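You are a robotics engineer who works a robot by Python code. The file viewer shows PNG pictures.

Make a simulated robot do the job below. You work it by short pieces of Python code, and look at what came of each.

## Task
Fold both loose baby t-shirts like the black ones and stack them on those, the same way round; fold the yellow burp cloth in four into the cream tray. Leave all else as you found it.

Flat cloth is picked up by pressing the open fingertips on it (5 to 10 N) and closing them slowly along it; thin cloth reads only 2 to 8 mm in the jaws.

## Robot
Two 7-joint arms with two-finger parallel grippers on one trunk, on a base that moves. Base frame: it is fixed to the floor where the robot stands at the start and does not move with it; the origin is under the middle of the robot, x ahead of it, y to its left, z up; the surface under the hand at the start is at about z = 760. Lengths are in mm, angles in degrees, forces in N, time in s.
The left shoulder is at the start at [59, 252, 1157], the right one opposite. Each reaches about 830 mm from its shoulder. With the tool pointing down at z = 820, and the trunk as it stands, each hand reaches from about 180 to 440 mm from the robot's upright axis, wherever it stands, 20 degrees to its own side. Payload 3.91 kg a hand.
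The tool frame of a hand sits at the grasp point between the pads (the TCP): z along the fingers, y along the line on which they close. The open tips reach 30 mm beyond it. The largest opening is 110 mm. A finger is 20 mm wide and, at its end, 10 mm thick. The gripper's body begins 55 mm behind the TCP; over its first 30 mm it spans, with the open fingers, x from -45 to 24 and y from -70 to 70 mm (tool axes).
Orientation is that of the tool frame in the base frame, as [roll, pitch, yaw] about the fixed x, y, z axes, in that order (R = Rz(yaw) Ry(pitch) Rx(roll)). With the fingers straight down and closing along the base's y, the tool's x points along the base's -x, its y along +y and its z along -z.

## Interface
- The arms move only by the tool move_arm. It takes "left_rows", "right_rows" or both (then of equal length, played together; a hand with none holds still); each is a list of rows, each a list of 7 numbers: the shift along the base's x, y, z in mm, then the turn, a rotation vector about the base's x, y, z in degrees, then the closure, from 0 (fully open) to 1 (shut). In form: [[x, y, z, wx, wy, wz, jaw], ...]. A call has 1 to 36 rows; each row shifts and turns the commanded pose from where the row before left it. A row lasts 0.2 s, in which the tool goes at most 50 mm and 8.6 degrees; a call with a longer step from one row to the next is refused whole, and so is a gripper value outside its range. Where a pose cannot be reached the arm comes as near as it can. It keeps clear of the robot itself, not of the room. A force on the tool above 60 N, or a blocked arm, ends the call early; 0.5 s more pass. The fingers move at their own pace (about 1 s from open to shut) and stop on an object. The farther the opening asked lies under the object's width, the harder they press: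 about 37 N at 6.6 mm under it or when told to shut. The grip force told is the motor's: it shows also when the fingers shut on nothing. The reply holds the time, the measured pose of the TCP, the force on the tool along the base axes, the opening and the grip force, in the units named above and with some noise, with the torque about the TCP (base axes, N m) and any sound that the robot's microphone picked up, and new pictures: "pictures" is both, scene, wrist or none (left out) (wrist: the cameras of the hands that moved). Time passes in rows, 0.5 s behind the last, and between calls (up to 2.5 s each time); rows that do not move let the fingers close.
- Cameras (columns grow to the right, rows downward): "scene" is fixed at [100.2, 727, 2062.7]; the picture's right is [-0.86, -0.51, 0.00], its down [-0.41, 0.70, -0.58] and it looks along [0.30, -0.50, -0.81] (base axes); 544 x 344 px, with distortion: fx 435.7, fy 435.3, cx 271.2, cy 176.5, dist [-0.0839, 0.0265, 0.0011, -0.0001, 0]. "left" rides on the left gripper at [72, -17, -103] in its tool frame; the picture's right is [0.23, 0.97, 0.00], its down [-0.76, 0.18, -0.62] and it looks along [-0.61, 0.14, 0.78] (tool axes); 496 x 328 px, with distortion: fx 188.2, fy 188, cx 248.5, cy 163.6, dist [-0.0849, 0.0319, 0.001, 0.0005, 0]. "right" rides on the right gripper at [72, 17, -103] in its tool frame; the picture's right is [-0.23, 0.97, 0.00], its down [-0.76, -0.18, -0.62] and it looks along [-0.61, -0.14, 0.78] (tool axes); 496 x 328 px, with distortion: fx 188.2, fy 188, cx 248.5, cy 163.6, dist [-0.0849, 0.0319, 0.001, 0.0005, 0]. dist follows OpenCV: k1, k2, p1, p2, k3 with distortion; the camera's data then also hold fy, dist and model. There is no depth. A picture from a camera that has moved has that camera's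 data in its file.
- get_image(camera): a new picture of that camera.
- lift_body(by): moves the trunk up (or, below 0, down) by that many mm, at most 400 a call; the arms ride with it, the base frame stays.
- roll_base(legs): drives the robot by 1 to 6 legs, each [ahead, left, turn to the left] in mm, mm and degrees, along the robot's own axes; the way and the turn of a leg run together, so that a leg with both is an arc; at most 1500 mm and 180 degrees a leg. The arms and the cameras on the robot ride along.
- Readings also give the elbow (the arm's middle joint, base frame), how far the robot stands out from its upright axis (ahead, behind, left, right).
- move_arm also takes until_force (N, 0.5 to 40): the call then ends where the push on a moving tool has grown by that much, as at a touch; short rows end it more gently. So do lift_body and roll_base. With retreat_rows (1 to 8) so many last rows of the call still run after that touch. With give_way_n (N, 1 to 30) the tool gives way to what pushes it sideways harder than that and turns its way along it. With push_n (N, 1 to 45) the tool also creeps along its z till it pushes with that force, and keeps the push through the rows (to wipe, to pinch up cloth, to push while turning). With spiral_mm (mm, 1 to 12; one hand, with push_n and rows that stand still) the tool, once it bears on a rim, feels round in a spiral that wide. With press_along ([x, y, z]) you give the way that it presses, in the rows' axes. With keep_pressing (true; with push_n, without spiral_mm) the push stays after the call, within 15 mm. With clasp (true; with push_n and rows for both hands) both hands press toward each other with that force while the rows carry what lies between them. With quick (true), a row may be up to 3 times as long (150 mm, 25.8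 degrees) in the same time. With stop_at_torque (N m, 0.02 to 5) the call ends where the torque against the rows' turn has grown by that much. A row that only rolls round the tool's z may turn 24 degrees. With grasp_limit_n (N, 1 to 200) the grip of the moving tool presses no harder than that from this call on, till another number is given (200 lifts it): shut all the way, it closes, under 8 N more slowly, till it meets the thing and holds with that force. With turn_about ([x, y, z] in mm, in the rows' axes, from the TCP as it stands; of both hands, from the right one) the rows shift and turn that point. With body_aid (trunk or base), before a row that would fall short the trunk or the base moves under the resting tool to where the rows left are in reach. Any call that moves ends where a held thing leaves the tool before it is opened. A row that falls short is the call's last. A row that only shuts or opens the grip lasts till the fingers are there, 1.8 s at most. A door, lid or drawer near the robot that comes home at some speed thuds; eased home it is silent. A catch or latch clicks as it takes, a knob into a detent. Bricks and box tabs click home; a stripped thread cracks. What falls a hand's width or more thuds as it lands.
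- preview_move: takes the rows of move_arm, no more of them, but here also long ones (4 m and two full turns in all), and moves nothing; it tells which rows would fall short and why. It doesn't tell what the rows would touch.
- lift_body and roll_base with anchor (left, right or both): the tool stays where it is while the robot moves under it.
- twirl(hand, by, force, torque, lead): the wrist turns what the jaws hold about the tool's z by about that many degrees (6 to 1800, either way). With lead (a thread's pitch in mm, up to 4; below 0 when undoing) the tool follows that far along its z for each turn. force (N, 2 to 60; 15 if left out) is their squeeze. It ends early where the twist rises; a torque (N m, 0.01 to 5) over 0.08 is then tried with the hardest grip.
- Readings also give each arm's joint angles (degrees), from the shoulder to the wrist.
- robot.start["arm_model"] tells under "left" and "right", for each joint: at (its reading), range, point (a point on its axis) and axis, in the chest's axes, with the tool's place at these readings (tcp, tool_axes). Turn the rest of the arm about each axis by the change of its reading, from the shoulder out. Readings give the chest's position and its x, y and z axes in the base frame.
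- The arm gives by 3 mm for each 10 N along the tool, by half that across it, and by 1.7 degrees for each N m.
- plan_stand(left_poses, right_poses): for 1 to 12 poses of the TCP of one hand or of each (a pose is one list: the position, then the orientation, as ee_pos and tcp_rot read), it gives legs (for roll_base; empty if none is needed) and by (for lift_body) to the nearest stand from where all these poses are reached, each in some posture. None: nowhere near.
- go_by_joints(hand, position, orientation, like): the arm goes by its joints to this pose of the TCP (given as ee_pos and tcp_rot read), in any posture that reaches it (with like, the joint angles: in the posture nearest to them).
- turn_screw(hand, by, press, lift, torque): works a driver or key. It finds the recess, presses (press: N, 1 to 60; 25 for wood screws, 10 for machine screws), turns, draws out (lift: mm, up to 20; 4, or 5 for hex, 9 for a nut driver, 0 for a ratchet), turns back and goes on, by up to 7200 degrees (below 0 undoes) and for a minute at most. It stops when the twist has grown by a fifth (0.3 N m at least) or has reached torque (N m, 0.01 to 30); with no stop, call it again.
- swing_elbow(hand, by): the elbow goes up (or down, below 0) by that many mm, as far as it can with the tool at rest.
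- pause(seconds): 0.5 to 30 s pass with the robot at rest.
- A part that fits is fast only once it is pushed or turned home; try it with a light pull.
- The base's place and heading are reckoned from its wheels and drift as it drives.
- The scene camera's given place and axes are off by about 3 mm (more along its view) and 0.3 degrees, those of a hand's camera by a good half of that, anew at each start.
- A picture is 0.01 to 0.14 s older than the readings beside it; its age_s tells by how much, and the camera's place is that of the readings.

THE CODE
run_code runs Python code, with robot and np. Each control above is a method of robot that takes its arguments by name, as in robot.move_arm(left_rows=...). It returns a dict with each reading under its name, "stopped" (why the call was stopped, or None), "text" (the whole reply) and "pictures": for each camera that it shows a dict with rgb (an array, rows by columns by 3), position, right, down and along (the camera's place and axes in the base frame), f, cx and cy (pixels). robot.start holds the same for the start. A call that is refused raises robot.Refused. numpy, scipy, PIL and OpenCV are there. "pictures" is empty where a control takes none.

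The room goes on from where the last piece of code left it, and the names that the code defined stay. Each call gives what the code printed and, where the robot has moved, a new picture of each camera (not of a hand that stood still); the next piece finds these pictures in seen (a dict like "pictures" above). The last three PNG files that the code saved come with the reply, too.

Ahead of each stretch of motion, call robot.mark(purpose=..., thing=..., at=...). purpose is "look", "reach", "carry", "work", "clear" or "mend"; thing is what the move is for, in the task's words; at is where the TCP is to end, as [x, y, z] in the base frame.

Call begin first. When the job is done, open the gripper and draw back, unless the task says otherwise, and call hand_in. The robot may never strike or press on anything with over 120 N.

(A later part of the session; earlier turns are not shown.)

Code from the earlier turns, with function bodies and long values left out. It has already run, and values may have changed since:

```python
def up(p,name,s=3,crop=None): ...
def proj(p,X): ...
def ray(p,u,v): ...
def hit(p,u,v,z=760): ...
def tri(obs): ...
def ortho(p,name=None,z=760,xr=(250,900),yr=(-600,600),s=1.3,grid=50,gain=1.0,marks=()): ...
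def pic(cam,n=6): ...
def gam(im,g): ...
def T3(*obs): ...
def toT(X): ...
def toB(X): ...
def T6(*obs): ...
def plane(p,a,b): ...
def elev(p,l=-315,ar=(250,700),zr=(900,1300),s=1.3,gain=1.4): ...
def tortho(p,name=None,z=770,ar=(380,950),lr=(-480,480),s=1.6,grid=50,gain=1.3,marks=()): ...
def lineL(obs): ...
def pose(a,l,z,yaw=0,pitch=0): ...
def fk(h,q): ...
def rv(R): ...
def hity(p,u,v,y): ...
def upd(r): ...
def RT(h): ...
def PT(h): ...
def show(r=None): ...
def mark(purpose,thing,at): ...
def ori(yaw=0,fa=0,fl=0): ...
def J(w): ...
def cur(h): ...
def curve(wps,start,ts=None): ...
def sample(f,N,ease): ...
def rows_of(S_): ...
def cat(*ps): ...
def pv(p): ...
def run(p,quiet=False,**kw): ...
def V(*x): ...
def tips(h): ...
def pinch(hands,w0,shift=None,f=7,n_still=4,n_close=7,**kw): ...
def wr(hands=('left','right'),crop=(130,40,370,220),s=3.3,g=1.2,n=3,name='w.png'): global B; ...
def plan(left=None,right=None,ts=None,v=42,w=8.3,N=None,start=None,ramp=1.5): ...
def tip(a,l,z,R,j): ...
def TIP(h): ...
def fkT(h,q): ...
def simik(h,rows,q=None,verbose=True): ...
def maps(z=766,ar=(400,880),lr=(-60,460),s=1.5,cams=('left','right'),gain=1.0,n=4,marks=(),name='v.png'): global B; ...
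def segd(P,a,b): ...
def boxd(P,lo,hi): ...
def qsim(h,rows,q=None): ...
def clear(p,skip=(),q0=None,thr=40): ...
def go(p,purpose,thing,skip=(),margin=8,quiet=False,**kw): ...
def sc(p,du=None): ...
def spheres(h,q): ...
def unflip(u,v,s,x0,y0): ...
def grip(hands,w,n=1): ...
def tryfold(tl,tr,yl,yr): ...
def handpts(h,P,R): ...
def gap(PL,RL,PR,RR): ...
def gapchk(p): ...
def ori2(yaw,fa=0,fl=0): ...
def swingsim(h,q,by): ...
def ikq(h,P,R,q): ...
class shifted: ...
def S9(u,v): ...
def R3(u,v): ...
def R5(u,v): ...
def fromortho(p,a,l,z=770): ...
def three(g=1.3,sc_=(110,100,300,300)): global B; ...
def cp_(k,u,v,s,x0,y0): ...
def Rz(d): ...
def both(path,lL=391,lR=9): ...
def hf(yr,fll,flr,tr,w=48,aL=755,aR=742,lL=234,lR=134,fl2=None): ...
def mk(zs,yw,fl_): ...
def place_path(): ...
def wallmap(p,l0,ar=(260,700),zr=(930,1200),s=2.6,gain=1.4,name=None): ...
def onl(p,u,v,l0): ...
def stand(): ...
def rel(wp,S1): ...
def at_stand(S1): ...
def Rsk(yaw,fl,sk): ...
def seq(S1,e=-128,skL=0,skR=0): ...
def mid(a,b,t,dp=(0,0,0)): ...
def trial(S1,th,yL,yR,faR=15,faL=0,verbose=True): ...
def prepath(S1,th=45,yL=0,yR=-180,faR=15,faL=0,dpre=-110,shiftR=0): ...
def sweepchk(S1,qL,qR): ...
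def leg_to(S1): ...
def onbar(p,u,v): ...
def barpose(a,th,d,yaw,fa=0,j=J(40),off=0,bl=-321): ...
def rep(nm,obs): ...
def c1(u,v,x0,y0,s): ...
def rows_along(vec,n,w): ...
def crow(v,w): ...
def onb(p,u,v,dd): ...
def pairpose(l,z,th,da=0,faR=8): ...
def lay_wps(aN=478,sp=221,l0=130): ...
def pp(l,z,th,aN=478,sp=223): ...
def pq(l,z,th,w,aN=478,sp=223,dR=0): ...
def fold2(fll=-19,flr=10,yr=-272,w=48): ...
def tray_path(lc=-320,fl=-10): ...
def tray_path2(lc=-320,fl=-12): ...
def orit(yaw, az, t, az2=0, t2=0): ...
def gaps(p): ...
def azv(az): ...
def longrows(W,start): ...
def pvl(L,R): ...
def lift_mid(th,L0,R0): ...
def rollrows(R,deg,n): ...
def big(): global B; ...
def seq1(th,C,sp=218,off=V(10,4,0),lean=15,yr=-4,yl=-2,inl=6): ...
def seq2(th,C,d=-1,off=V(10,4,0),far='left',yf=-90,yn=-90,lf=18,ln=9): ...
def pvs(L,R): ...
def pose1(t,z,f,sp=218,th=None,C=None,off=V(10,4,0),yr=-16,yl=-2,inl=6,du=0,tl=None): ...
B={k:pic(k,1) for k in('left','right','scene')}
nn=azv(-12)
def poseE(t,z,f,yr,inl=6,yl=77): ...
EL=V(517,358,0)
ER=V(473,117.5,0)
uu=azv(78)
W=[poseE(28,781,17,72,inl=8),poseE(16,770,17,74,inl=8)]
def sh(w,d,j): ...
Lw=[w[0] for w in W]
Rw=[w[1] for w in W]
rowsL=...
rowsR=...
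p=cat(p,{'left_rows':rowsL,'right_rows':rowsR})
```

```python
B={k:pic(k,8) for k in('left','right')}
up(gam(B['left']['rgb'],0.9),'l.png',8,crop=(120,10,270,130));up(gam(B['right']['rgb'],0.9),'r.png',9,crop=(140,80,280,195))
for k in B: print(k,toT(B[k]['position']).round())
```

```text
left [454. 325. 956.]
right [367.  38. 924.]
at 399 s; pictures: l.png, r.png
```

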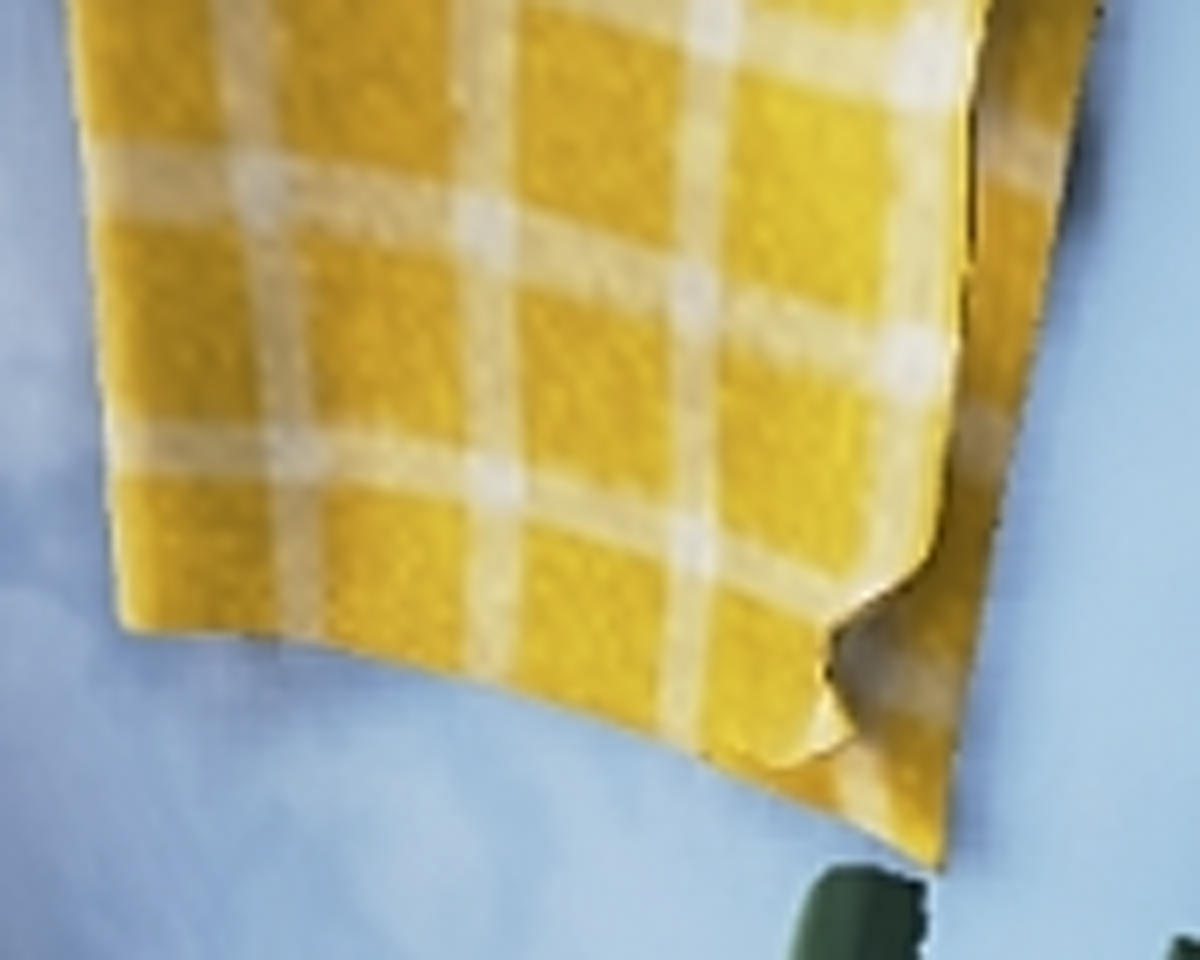

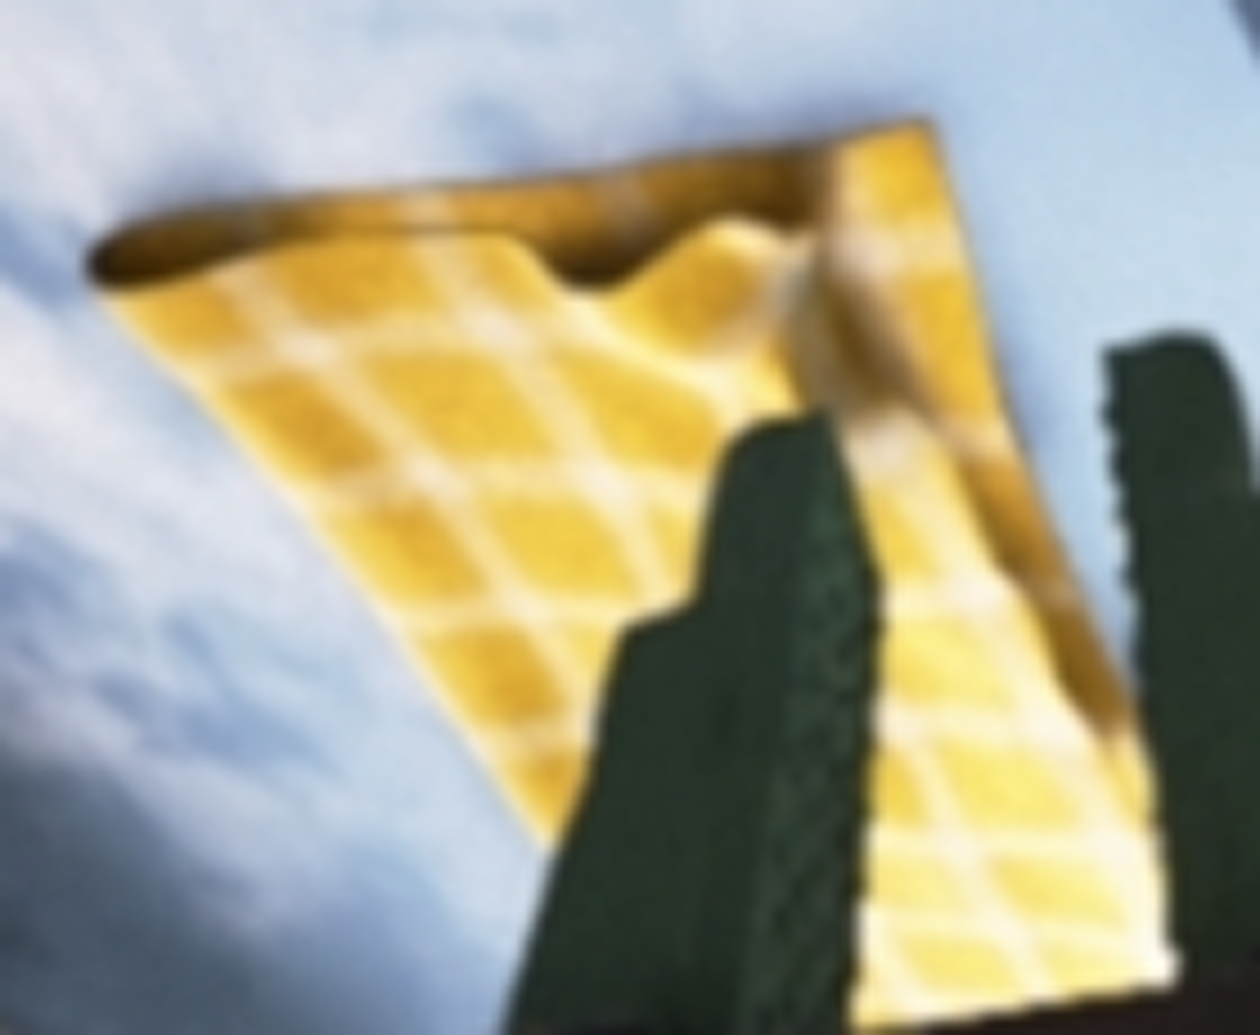

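```python
def lowtip(a,l,z,R,w,s=1):
    # pose whose finger s has its outer tip edge at (a,l,z)
    return (V(a,l,z)-R@V(0,s*(w/2+10),30),R,J(w))
Rs=orit(70,-15,13)
RL2=orit(175,265,5,175,8); RR2=orit(-15,255,5,-15,8)
Rw=[lowtip(500,110,797,orit(72,-15,15,78,4),22),lowtip(530,110,770,Rs,22),lowtip(522,110,762,Rs,22)]
Lw=[tip(540,368,825,orit(100,-12,10,258,8),J(26)),tip(585,356,828,orit(125,-12,2,258,7),J(30)),tip(605,350,826,orit(142,175,3,258,6),J(33))]
pa=plan(left=Lw,right=Rw,v=28,ramp=1.0)
Rw2=[lowtip(490,109,761.3,Rs,22),lowtip(458,107,761.3,Rs,22),lowtip(452,112,785,orit(68,-15,12),22)]
Lw2=[tip(615,346,822,orit(155,175,5,260,6),J(35)),tip(622,342,817,orit(167,175,7,262,5),J(36)),tip(626,340,812,RL2,J(36))]
pb=plan(left=Lw2,right=Rw2,start={'left':Lw[-1],'right':Rw[-1]},v=15,ramp=1.0)
Rw3=[tip(480,160,825,orit(50,-15,10),J(28)),tip(515,280,830,orit(15,-15,9,255,3),J(34)),tip(533,343,805,RR2,J(36))]
Lw3=[tip(627,340,800,RL2,J(36))]
pc=plan(left=Lw3,right=Rw3,start={'left':Lw2[-1],'right':Rw2[-1]},v=40,ramp=1.2)
p=cat(pa,pb,pc); gapchk(p); pv(p); clear(p,('table',))
print(len(pa['left_rows']),len(pb['left_rows']),len(pc['left_rows']))
```

```text
hand gap 21 row 28
28 rows: every row is in reach
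  left {} elbow [ 507.  621. 1061.] q [ 96.  31. -87.  92. -97.  83.  59.]
  right {} elbow [ 502.   69. 1095.] q [ 105.  -12. -104.   83. -105.   84.  -69.]
10 7 11
at 399 s; pictures: scene
```

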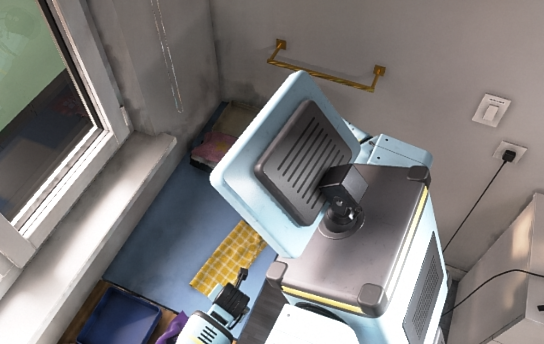

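```python
r=go(cat(pa,pb),'work','yellow burp cloth',skip=('table',))
maps(z=763,ar=(420,700),lr=(50,410),s=2.3,cams=('left','right'),n=3)
up(gam(B['right']['rgb'],0.9),'r.png',7,crop=(130,50,310,195))
```

```text
17 rows: every row is in reach
  left {} elbow [ 508.  623. 1067.] q [ 96.  31. -87.  94. -96.  84.  60.]
  right {} elbow [ 488. -148. 1151.] q [ 117.   25. -126.  132. -124.   71. -135.]
left P [631.1 342.3 841.8] z [-0.14 -0.08 -0.99] y [-0.08 -0.99  0.09] F [0.3 1.  0.2] w 35.5 g 0.0 elb [ 508.  623. 1068.] q [ 97.  32. -87.  94. -96.  84.  60.]
right P [464.9 106.  818.8] z [ 0.2  -0.06 -0.98] y [-0.91  0.36 -0.21] F [-0.2 -0.5 -0.1] w 22.2 g 0.0 elb [ 488. -149. 1151.] q [ 116.   25. -126.  132. -124.   71. -136.]
t 402.4 base [106.1, 259.3, 4.1] chest [ 181.  242. 1167.]
  > left joints allow a turn about the tool's z of: [230.0, -110.0]
  > right joints allow a turn about the tool's z of: [350.0, -50.0]
  > stops so far: 1
at 402 s; pictures: scene, right, left, v.png, r.png
```

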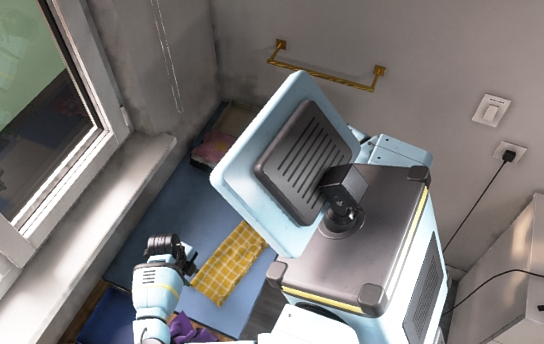

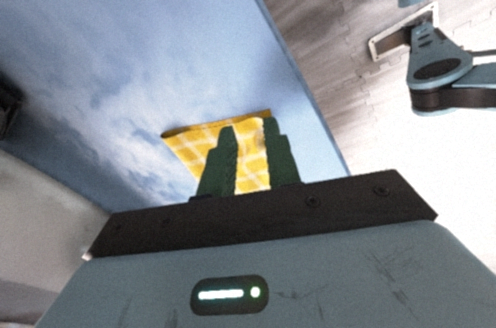

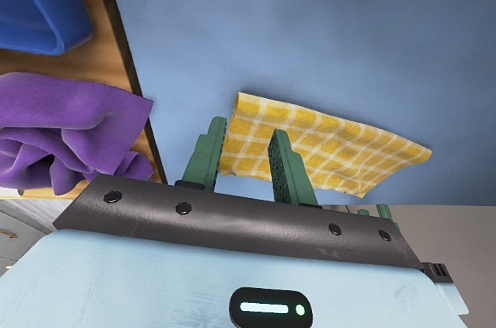

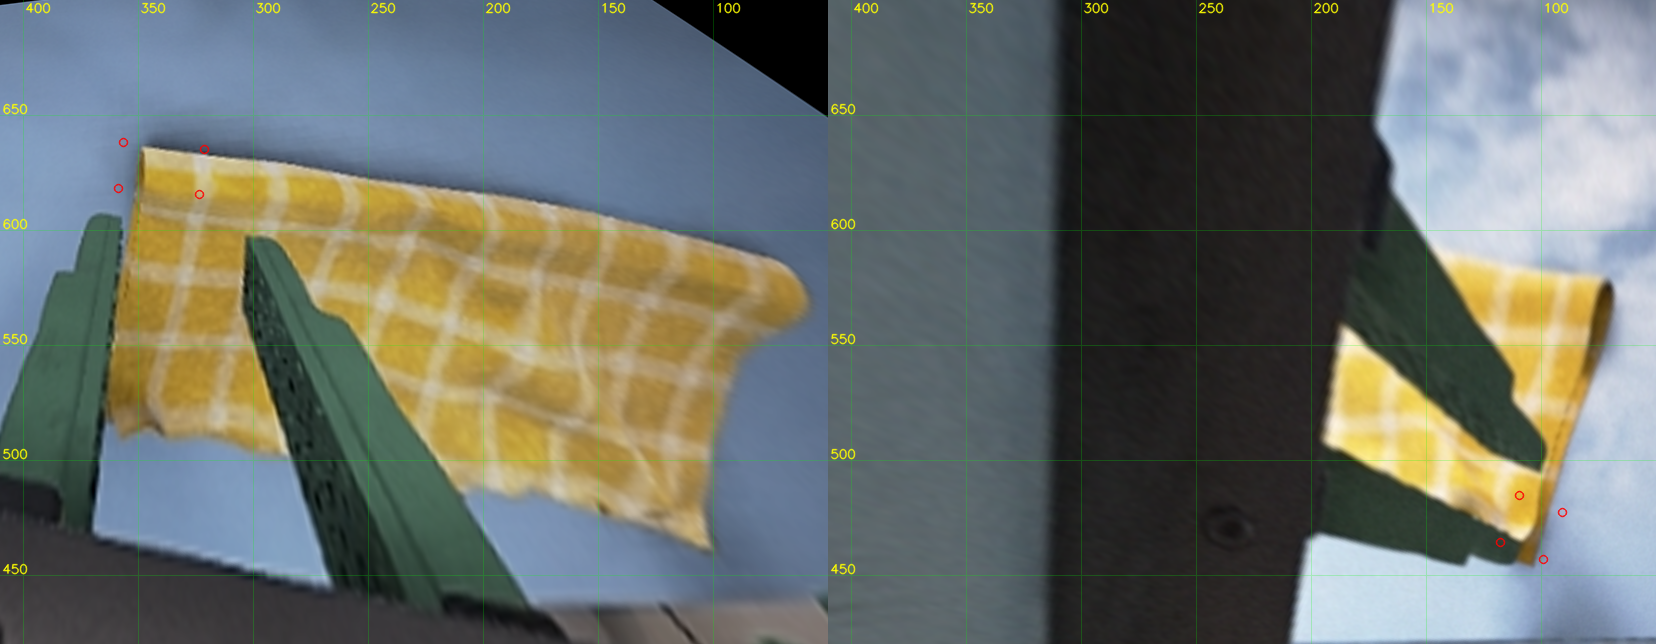

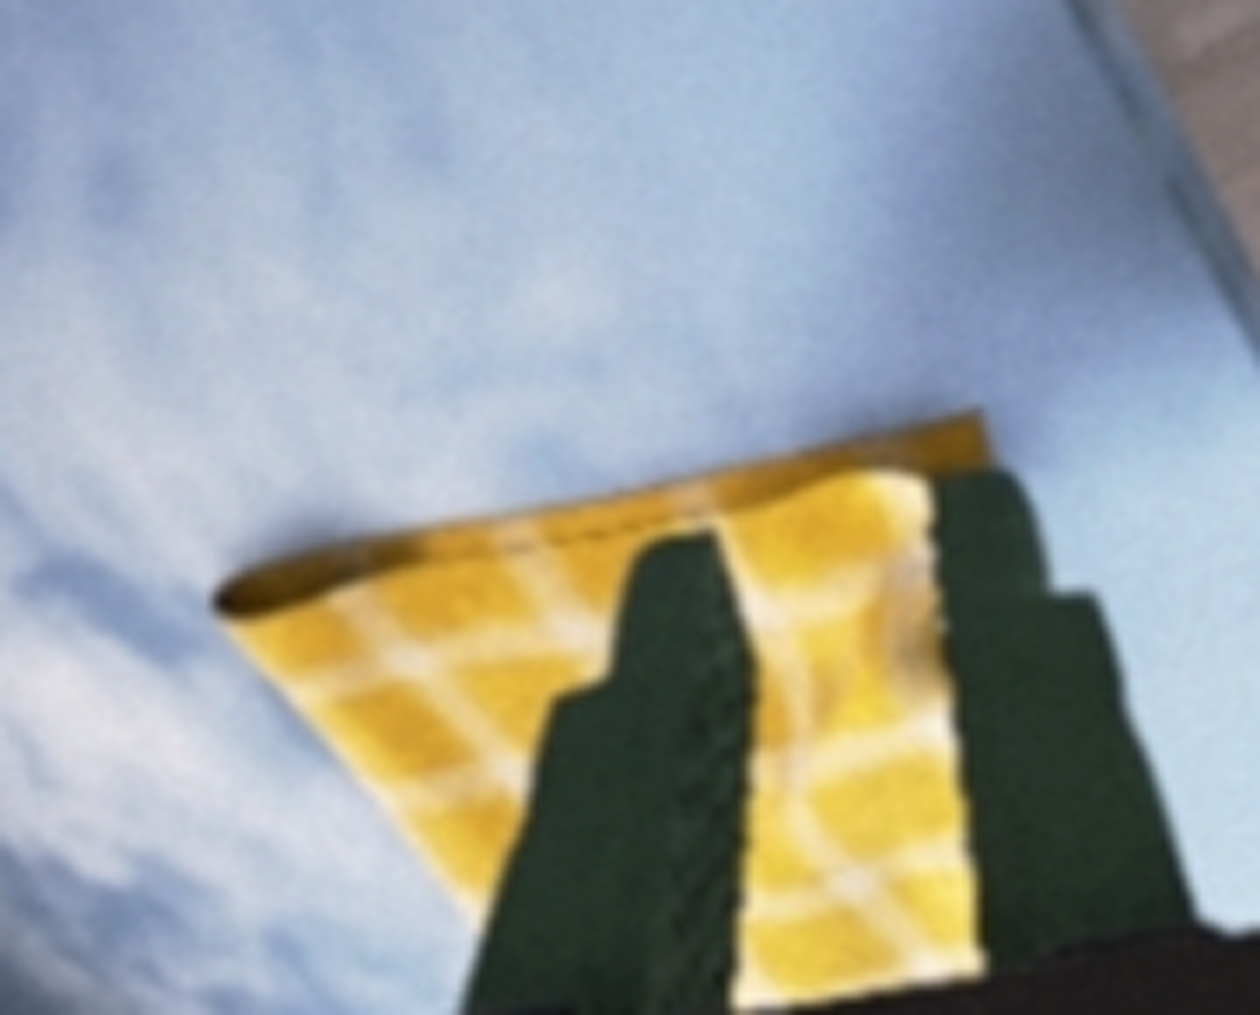

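```python
Rw3=[tip(485,170,822,orit(48,-15,10),J(28)),tip(518,285,826,orit(12,-15,9,255,3),J(34)),tip(533,343,797,RR2,J(36)),tip(534,345,774,RR2,J(36))]
Lw3=[tip(625,340,806,RL2,J(36)),tip(624,340,798,RL2,J(36)),tip(623,340,787,RL2,J(36)),tip(623,340,777,RL2,J(36))]
p=plan(left=Lw3,right=Rw3,v=40,ramp=1.5); gapchk(p)
r=go(p,'reach','yellow burp cloth',skip=('table',))
maps(z=762,ar=(470,690),lr=(220,410),s=4,cams=('left','right'),n=3)
wr()
```

```text
hand gap 16 row 11
12 rows: every row is in reach
  left {} elbow [ 504.  620. 1052.] q [ 94.  31. -89.  91. -99.  81.  59.]
  right {} elbow [ 496.   74. 1076.] q [ 101.  -13. -106.   80. -107.   82.  -71.]
left P [627.7 342.3 806.7] z [-0.15 -0.07 -0.99] y [-0.08 -0.99  0.08] F [-0.2  0.4  0.3] w 35.5 g 0.0 elb [ 504.  618. 1052.] q [ 94.  31. -89.  91. -99.  81.  59.]
right P [530.6 348.7 803.4] z [ 0.12 -0.12 -0.99] y [ 0.27  0.96 -0.09] F [-0.1 -0.7  0.3] w 35.1 g 0.0 elb [ 495.   75. 1074.] q [ 101.  -13. -106.   80. -108.   83.  -71.]
t 405.4 base [106.1, 259.3, 4.1] chest [ 181.  242. 1167.]
  > left joints allow a turn about the tool's z of: [230.0, -110.0]
  > right joints allow a turn about the tool's z of: [270.0, -100.0]
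  > stops so far: 1
at 405 s; pictures: scene, right, left, v.png, w.png
```

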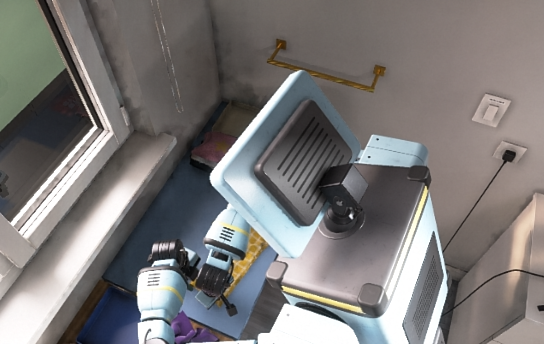

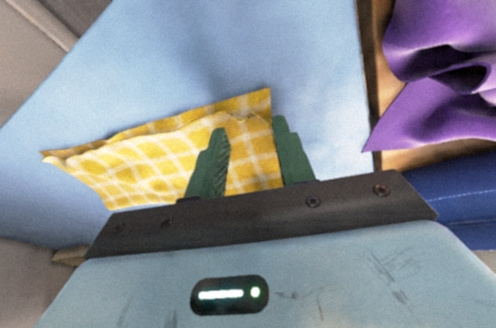

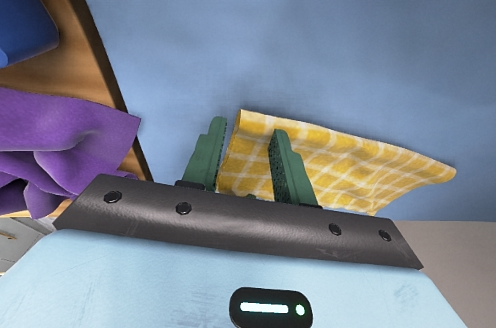

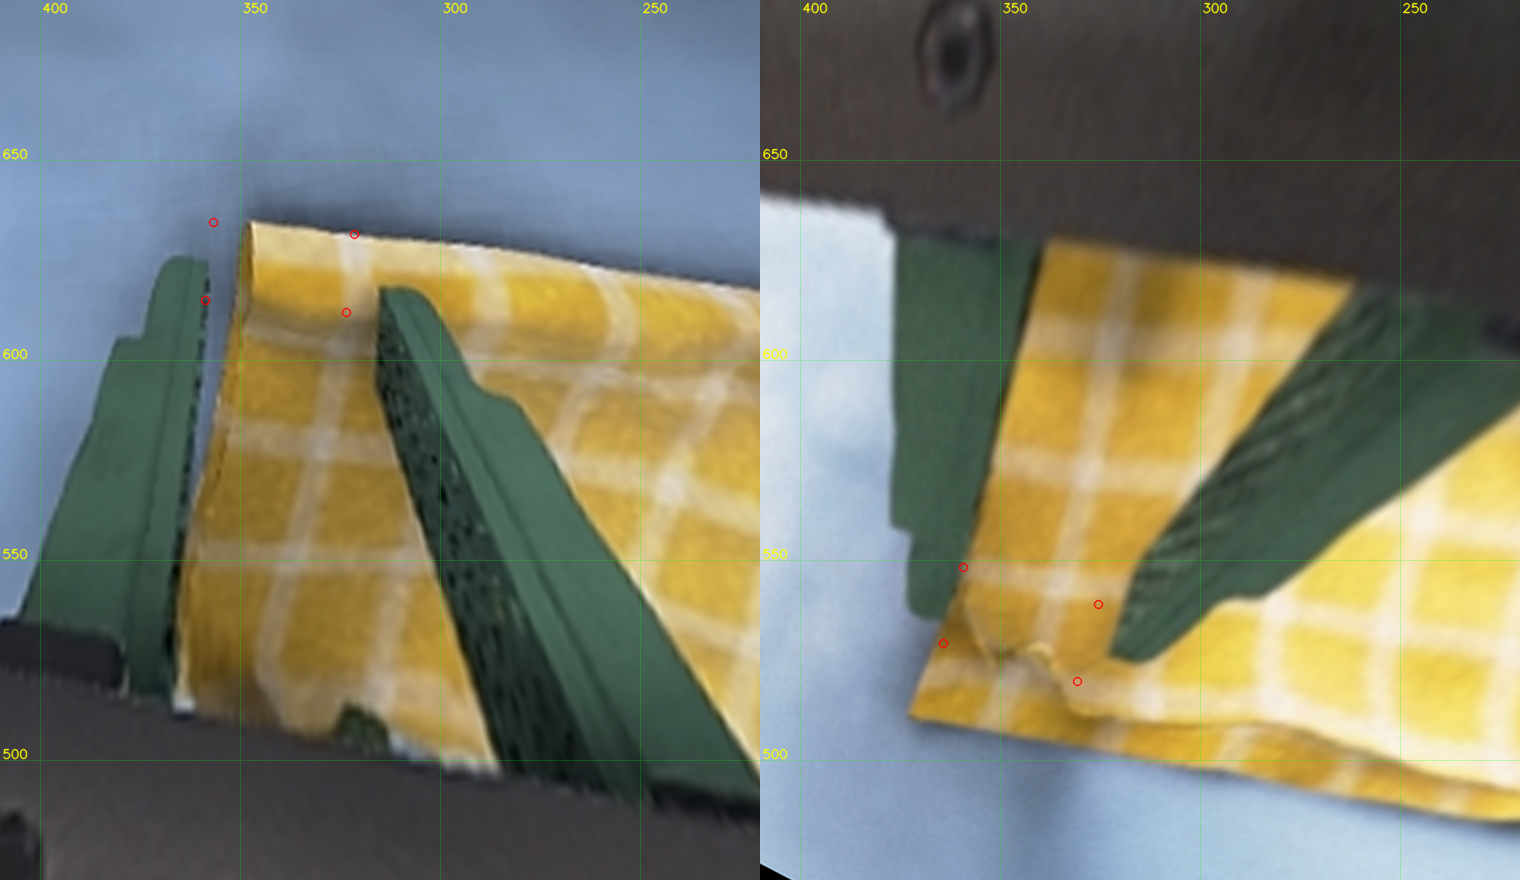

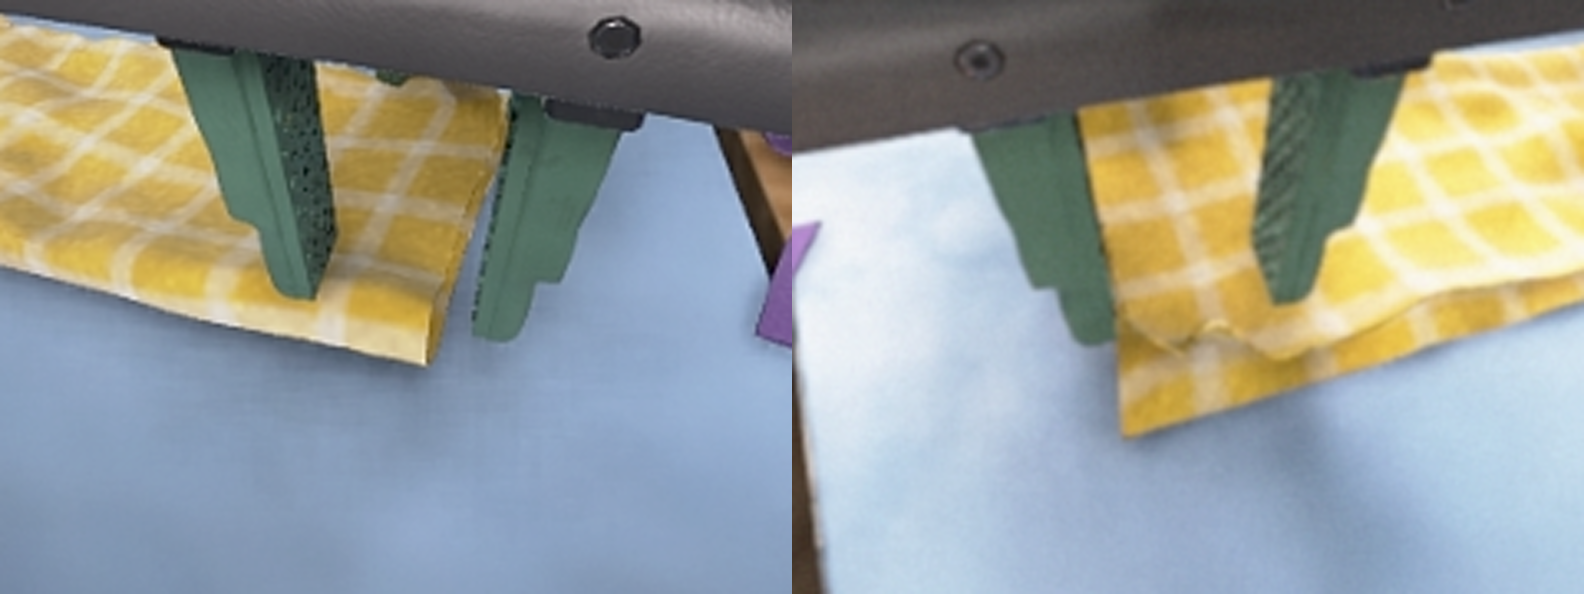

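```python
tl=TIP('left'); tr=TIP('right')
RL2=orit(175,265,5,175,10); RR2=orit(-17,253,5,-17,10)
tl2=tl+V(-3,-1.5,0); tr2=tr+7*azv(73)+V(1,0,0)
p=plan(left=[tip(tl2[0],tl2[1],770,RL2,J(36))],right=[tip(tr2[0],tr2[1],768.5,RR2,J(36))],N=2,ramp=0); gaps(p)
mark('work','yellow burp cloth',V(tl2[0],tl2[1]-12,790))
run(p,quiet=True)
r=pinch(('left','right'),36,shift={'left':12*azv(265),'right':12*azv(253)},f=7,n_still=3,n_close=7)
print(TIP('left').round(1),TIP('right').round(1))
wr(crop=(160,60,340,200),s=4.4)
```

```text
[(17, 4, 20), (16, 4, 20), (15, 4, 20)]
left P [622.2 327.9 791. ] z [-0.18 -0.07 -0.98] y [-0.07 -0.99  0.09] F [-1.5  2.4  6. ] w 2.2 g 37.5 elb [ 506.  603. 1041.] q [ 92.  28. -89.  88. -98.  81.  59.]
right P [531.3 343.4 789.9] z [ 0.14 -0.12 -0.98] y [ 0.29  0.95 -0.08] F [1.5 1.2 7.5] w 2.6 g 37.3 elb [ 494.   72. 1068.] q [ 100.  -13. -108.   80. -110.   82.  -68.]
t 408.8 base [106.1, 259.3, 4.1] chest [ 180.  242. 1167.]
  > left joints allow a turn about the tool's z of: [230.0, -110.0]
  > right joints allow a turn about the tool's z of: [270.0, -100.0]
  > stops so far: 1
[616.8 325.7 761.6] [535.6 339.6 760.4]
at 409 s; pictures: scene, right, left, w.png
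```

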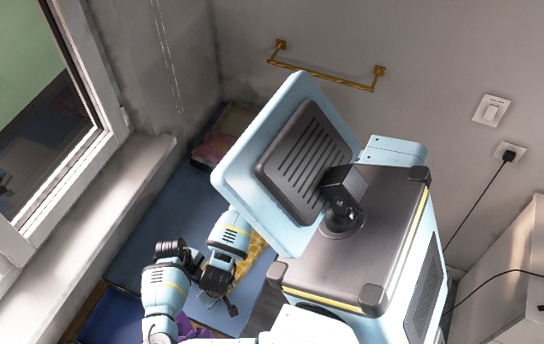

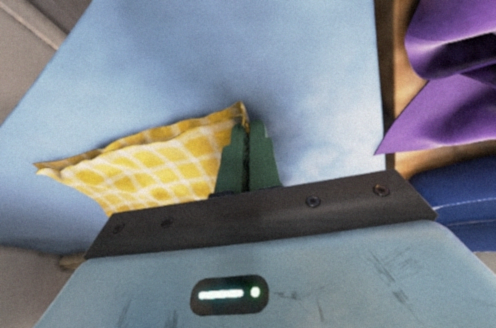

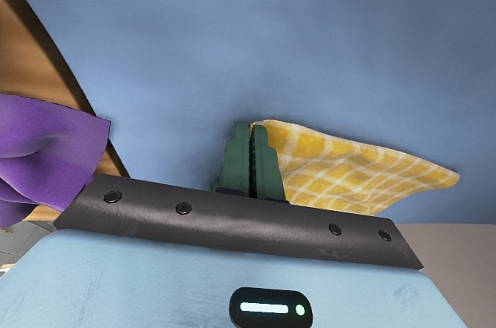

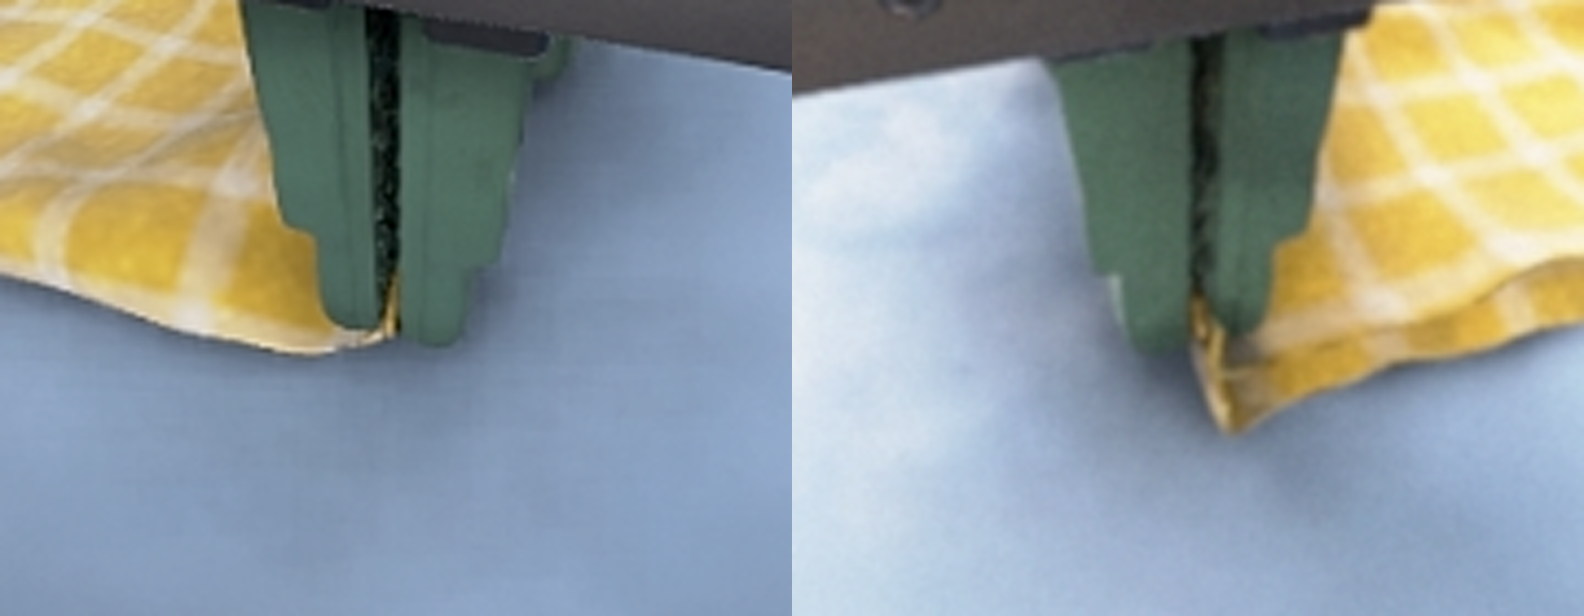

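```python
O2=V(455,104,0); uu=azv(78); nn=azv(-12); OFF=V(7,0,0)
def pose2(u,z,f,k,tr=30,tl=105.5,du=None):
    du=2-6*k if du is None else du
    a=O2+uu*(u+du)+nn*tl+OFF; b=O2+uu*u+nn*tr
    return tip(a[0],a[1],z+1.5,orit(175-11*k,78,f,168,10),1), tip(b[0],b[1],z,orit(-17+7*k,78,f,-12,10),1)
W=[pose2(234,798,-3,.1),pose2(200,838,0,.3),pose2(145,862,4,.5),pose2(88,846,9,.8),pose2(50,810,13,1)]
p=plan(left=[w[0] for w in W],right=[w[1] for w in W],v=24,w=6); gapchk(p)
r=go(p,'work','yellow burp cloth',skip=('table',))
maps(z=762,ar=(420,660),lr=(30,290),s=3.2,cams=('left','right'),n=3)
wr(crop=(110,30,390,210),s=2.9)
```

```text
hand gap 15 row 1
13 rows: every row is in reach
  left {} elbow [ 509.  361. 1076.] q [100. -15. -96.  58. -97.  97.  62.]
  right {} elbow [ 457. -192. 1098.] q [ 104.   34. -109.  131. -127.   69.  -69.]
left P [579.  120.2 837.6] z [-0.12  0.25 -0.96] y [-0.29 -0.93 -0.21] F [-0.3  0.7  0.1] w 2.2 g 37.2 elb [ 511.  362. 1074.] q [ 99. -14. -95.  58. -98.  97.  62.]
right P [488.1 140.7 836. ] z [ 0.21  0.18 -0.96] y [0.16 0.96 0.21] F [ 0.4 -0.3 -0.5] w 2.6 g 36.9 elb [ 456. -193. 1095.] q [ 104.   34. -108.  131. -127.   70.  -69.]
t 411.9 base [106.1, 259.3, 4.1] chest [ 181.  242. 1167.]
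  > left joints allow a turn about the tool's z of: [230.0, -110.0]
  > right joints allow a turn about the tool's z of: [300.0, -140.0]
  > stops so far: 1
at 412 s; pictures: scene, right, left, v.png, w.png
```

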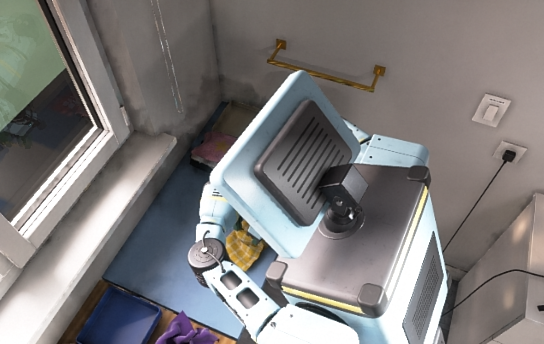

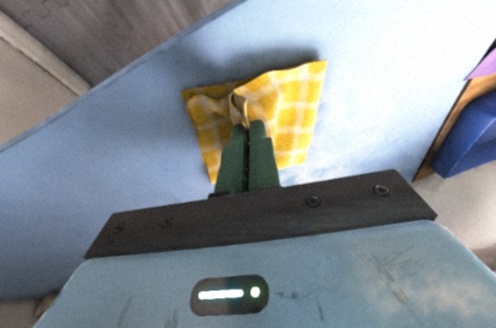

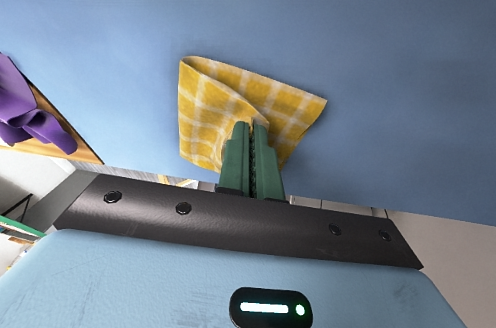

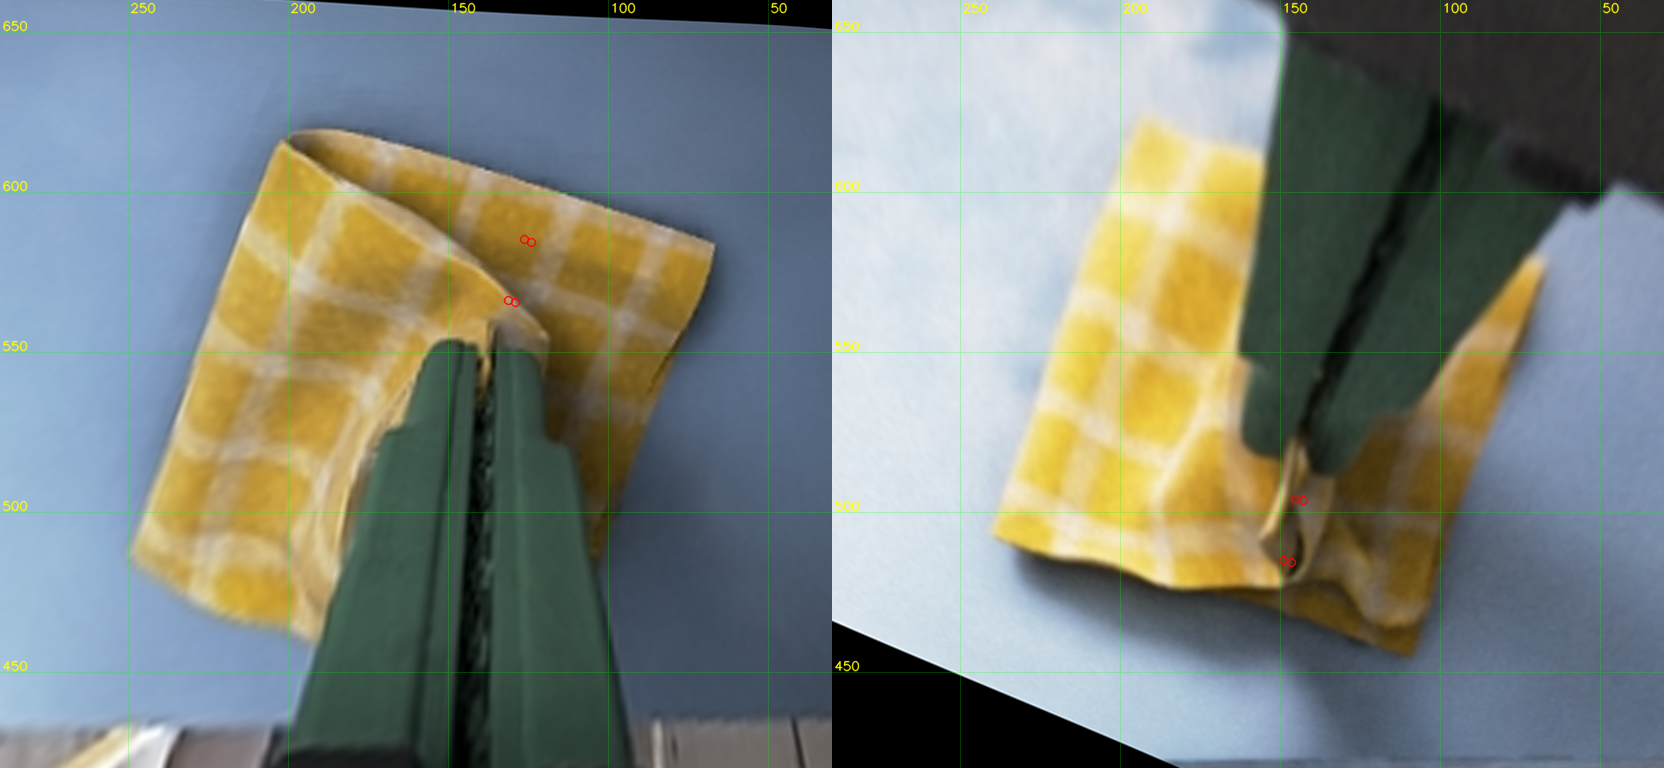

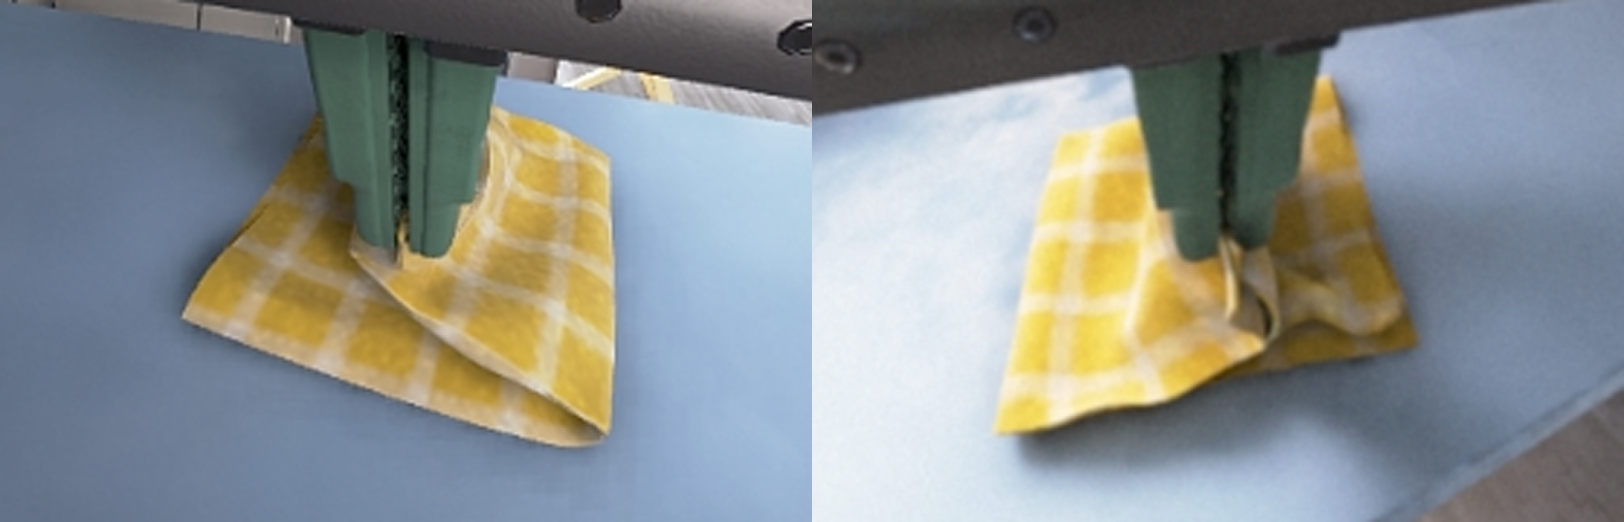

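```python
def pose2w(u,z,f,w,tr=30,tl=107,lean=10):
    L,R=pose2(u,z,f,1,tr=tr,tl=tl,du=-7)
    return (L[0],L[1],J(w)),(R[0],R[1],J(w))
W=[pose2w(32,787,15,0),pose2w(21,775,15,0)]
pa=plan(left=[w[0] for w in W],right=[w[1] for w in W],v=14,w=5)
W2=[pose2w(15,773,12,12),pose2w(9,769,7,22),pose2w(-3,766,3,22),pose2w(-17,765,2,22),pose2w(-30,768,2,22),pose2w(-36,790,2,22),pose2w(-36,812,2,22)]
pb={'left_rows':longrows([w[0] for w in W2],W[-1][0]),'right_rows':longrows([w[1] for w in W2],W[-1][1])}
p=cat(pa,pb); gapchk(p)
r=go(p,'work','yellow burp cloth',skip=('table',))
maps(z=765,ar=(420,660),lr=(30,290),s=3.2,cams=('left','right'),n=3)
wr(crop=(110,30,390,210),s=2.9)
```

```text
hand gap 20 row 1
12 rows: left hand would fall short: row 2, 3, 4, 5, 11 (row 2: the arm would meet the robot's body; short by 4.0 mm and 0.0 degrees; no clear posture reaches the last pose from here; it does with the base 0.0 mm ahead and -100.0 to the left; it does with the tool turned by [-12.0, -9.0, 2.0] degrees about the base axes; with body_aid the robot looks for a place from which the rows are in reach)
  left {} elbow [ 479.  307. 1075.] q [ 98. -25. -91.  44. -97.  90.  57.]
  right {'rail': (33, 'elbow', 12)} elbow [ 431. -232. 1119.] q [ 108.   43. -113.  136. -124.   76.  -74.]
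NOT RUN
at 412 s; pictures: scene, v.png, w.png
```

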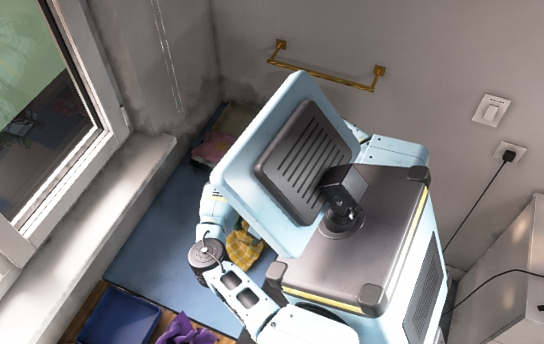

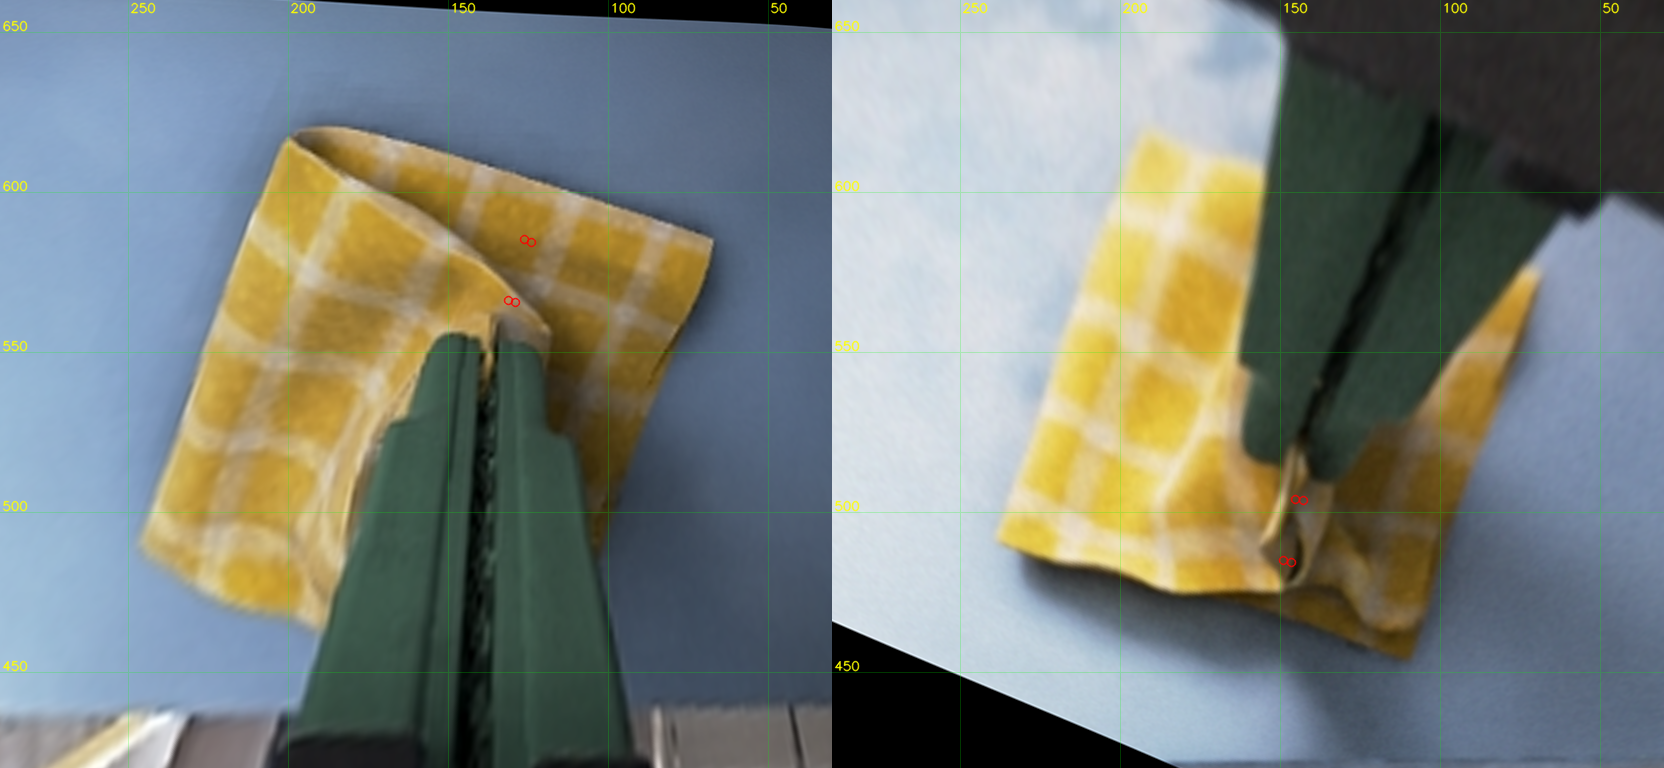

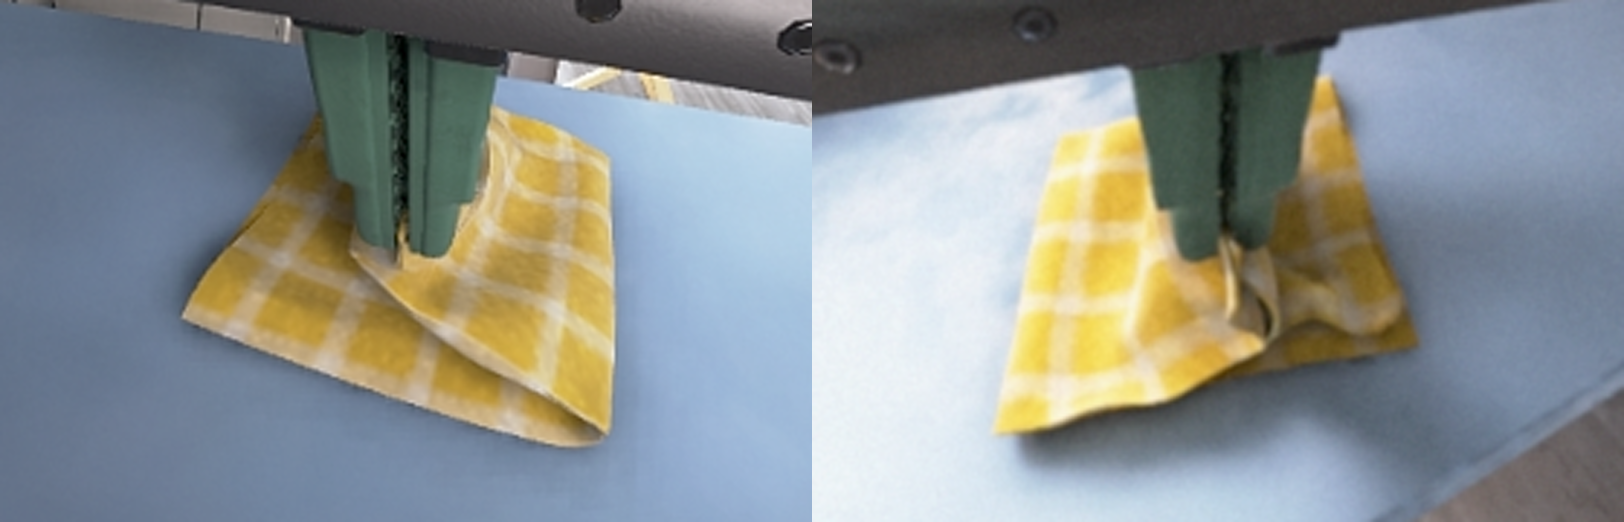

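```python
W=[pose2w(32,787,10,0),pose2w(21,775,7,0)]
pa=plan(left=[w[0] for w in W],right=[w[1] for w in W],v=14,w=5)
W2=[pose2w(15,773,4,12),pose2w(9,769,1,22),pose2w(-3,766.5,-2,22),pose2w(-17,766,-4,22),pose2w(-30,769,-5,22),pose2w(-34,790,-6,22),pose2w(-30,812,-6,22)]
pb={'left_rows':longrows([w[0] for w in W2],W[-1][0]),'right_rows':longrows([w[1] for w in W2],W[-1][1])}
p=cat(pa,pb); gapchk(p)
r=go(p,'work','yellow burp cloth',skip=('table',))
maps(z=765,ar=(420,660),lr=(30,290),s=3.2,cams=('left','right'),n=3)
wr(crop=(110,30,390,210),s=2.9)
```

```text
hand gap 20 row 1
12 rows: left hand would fall short: row 4, 10 (row 4: the arm would meet the robot's body; short by 10.0 mm and 2.0 degrees; another posture of the arm reaches the last pose; with body_aid the robot looks for a place from which the rows are in reach)
  left {} elbow [ 500.  350. 1062.] q [ 96. -17. -89.  55. -97.  85.  59.]
  right {} elbow [ 459. -196. 1119.] q [ 109.   35. -113.  133. -119.   84.  -71.]
NOT RUN
at 412 s; pictures: scene, v.png, w.png
```

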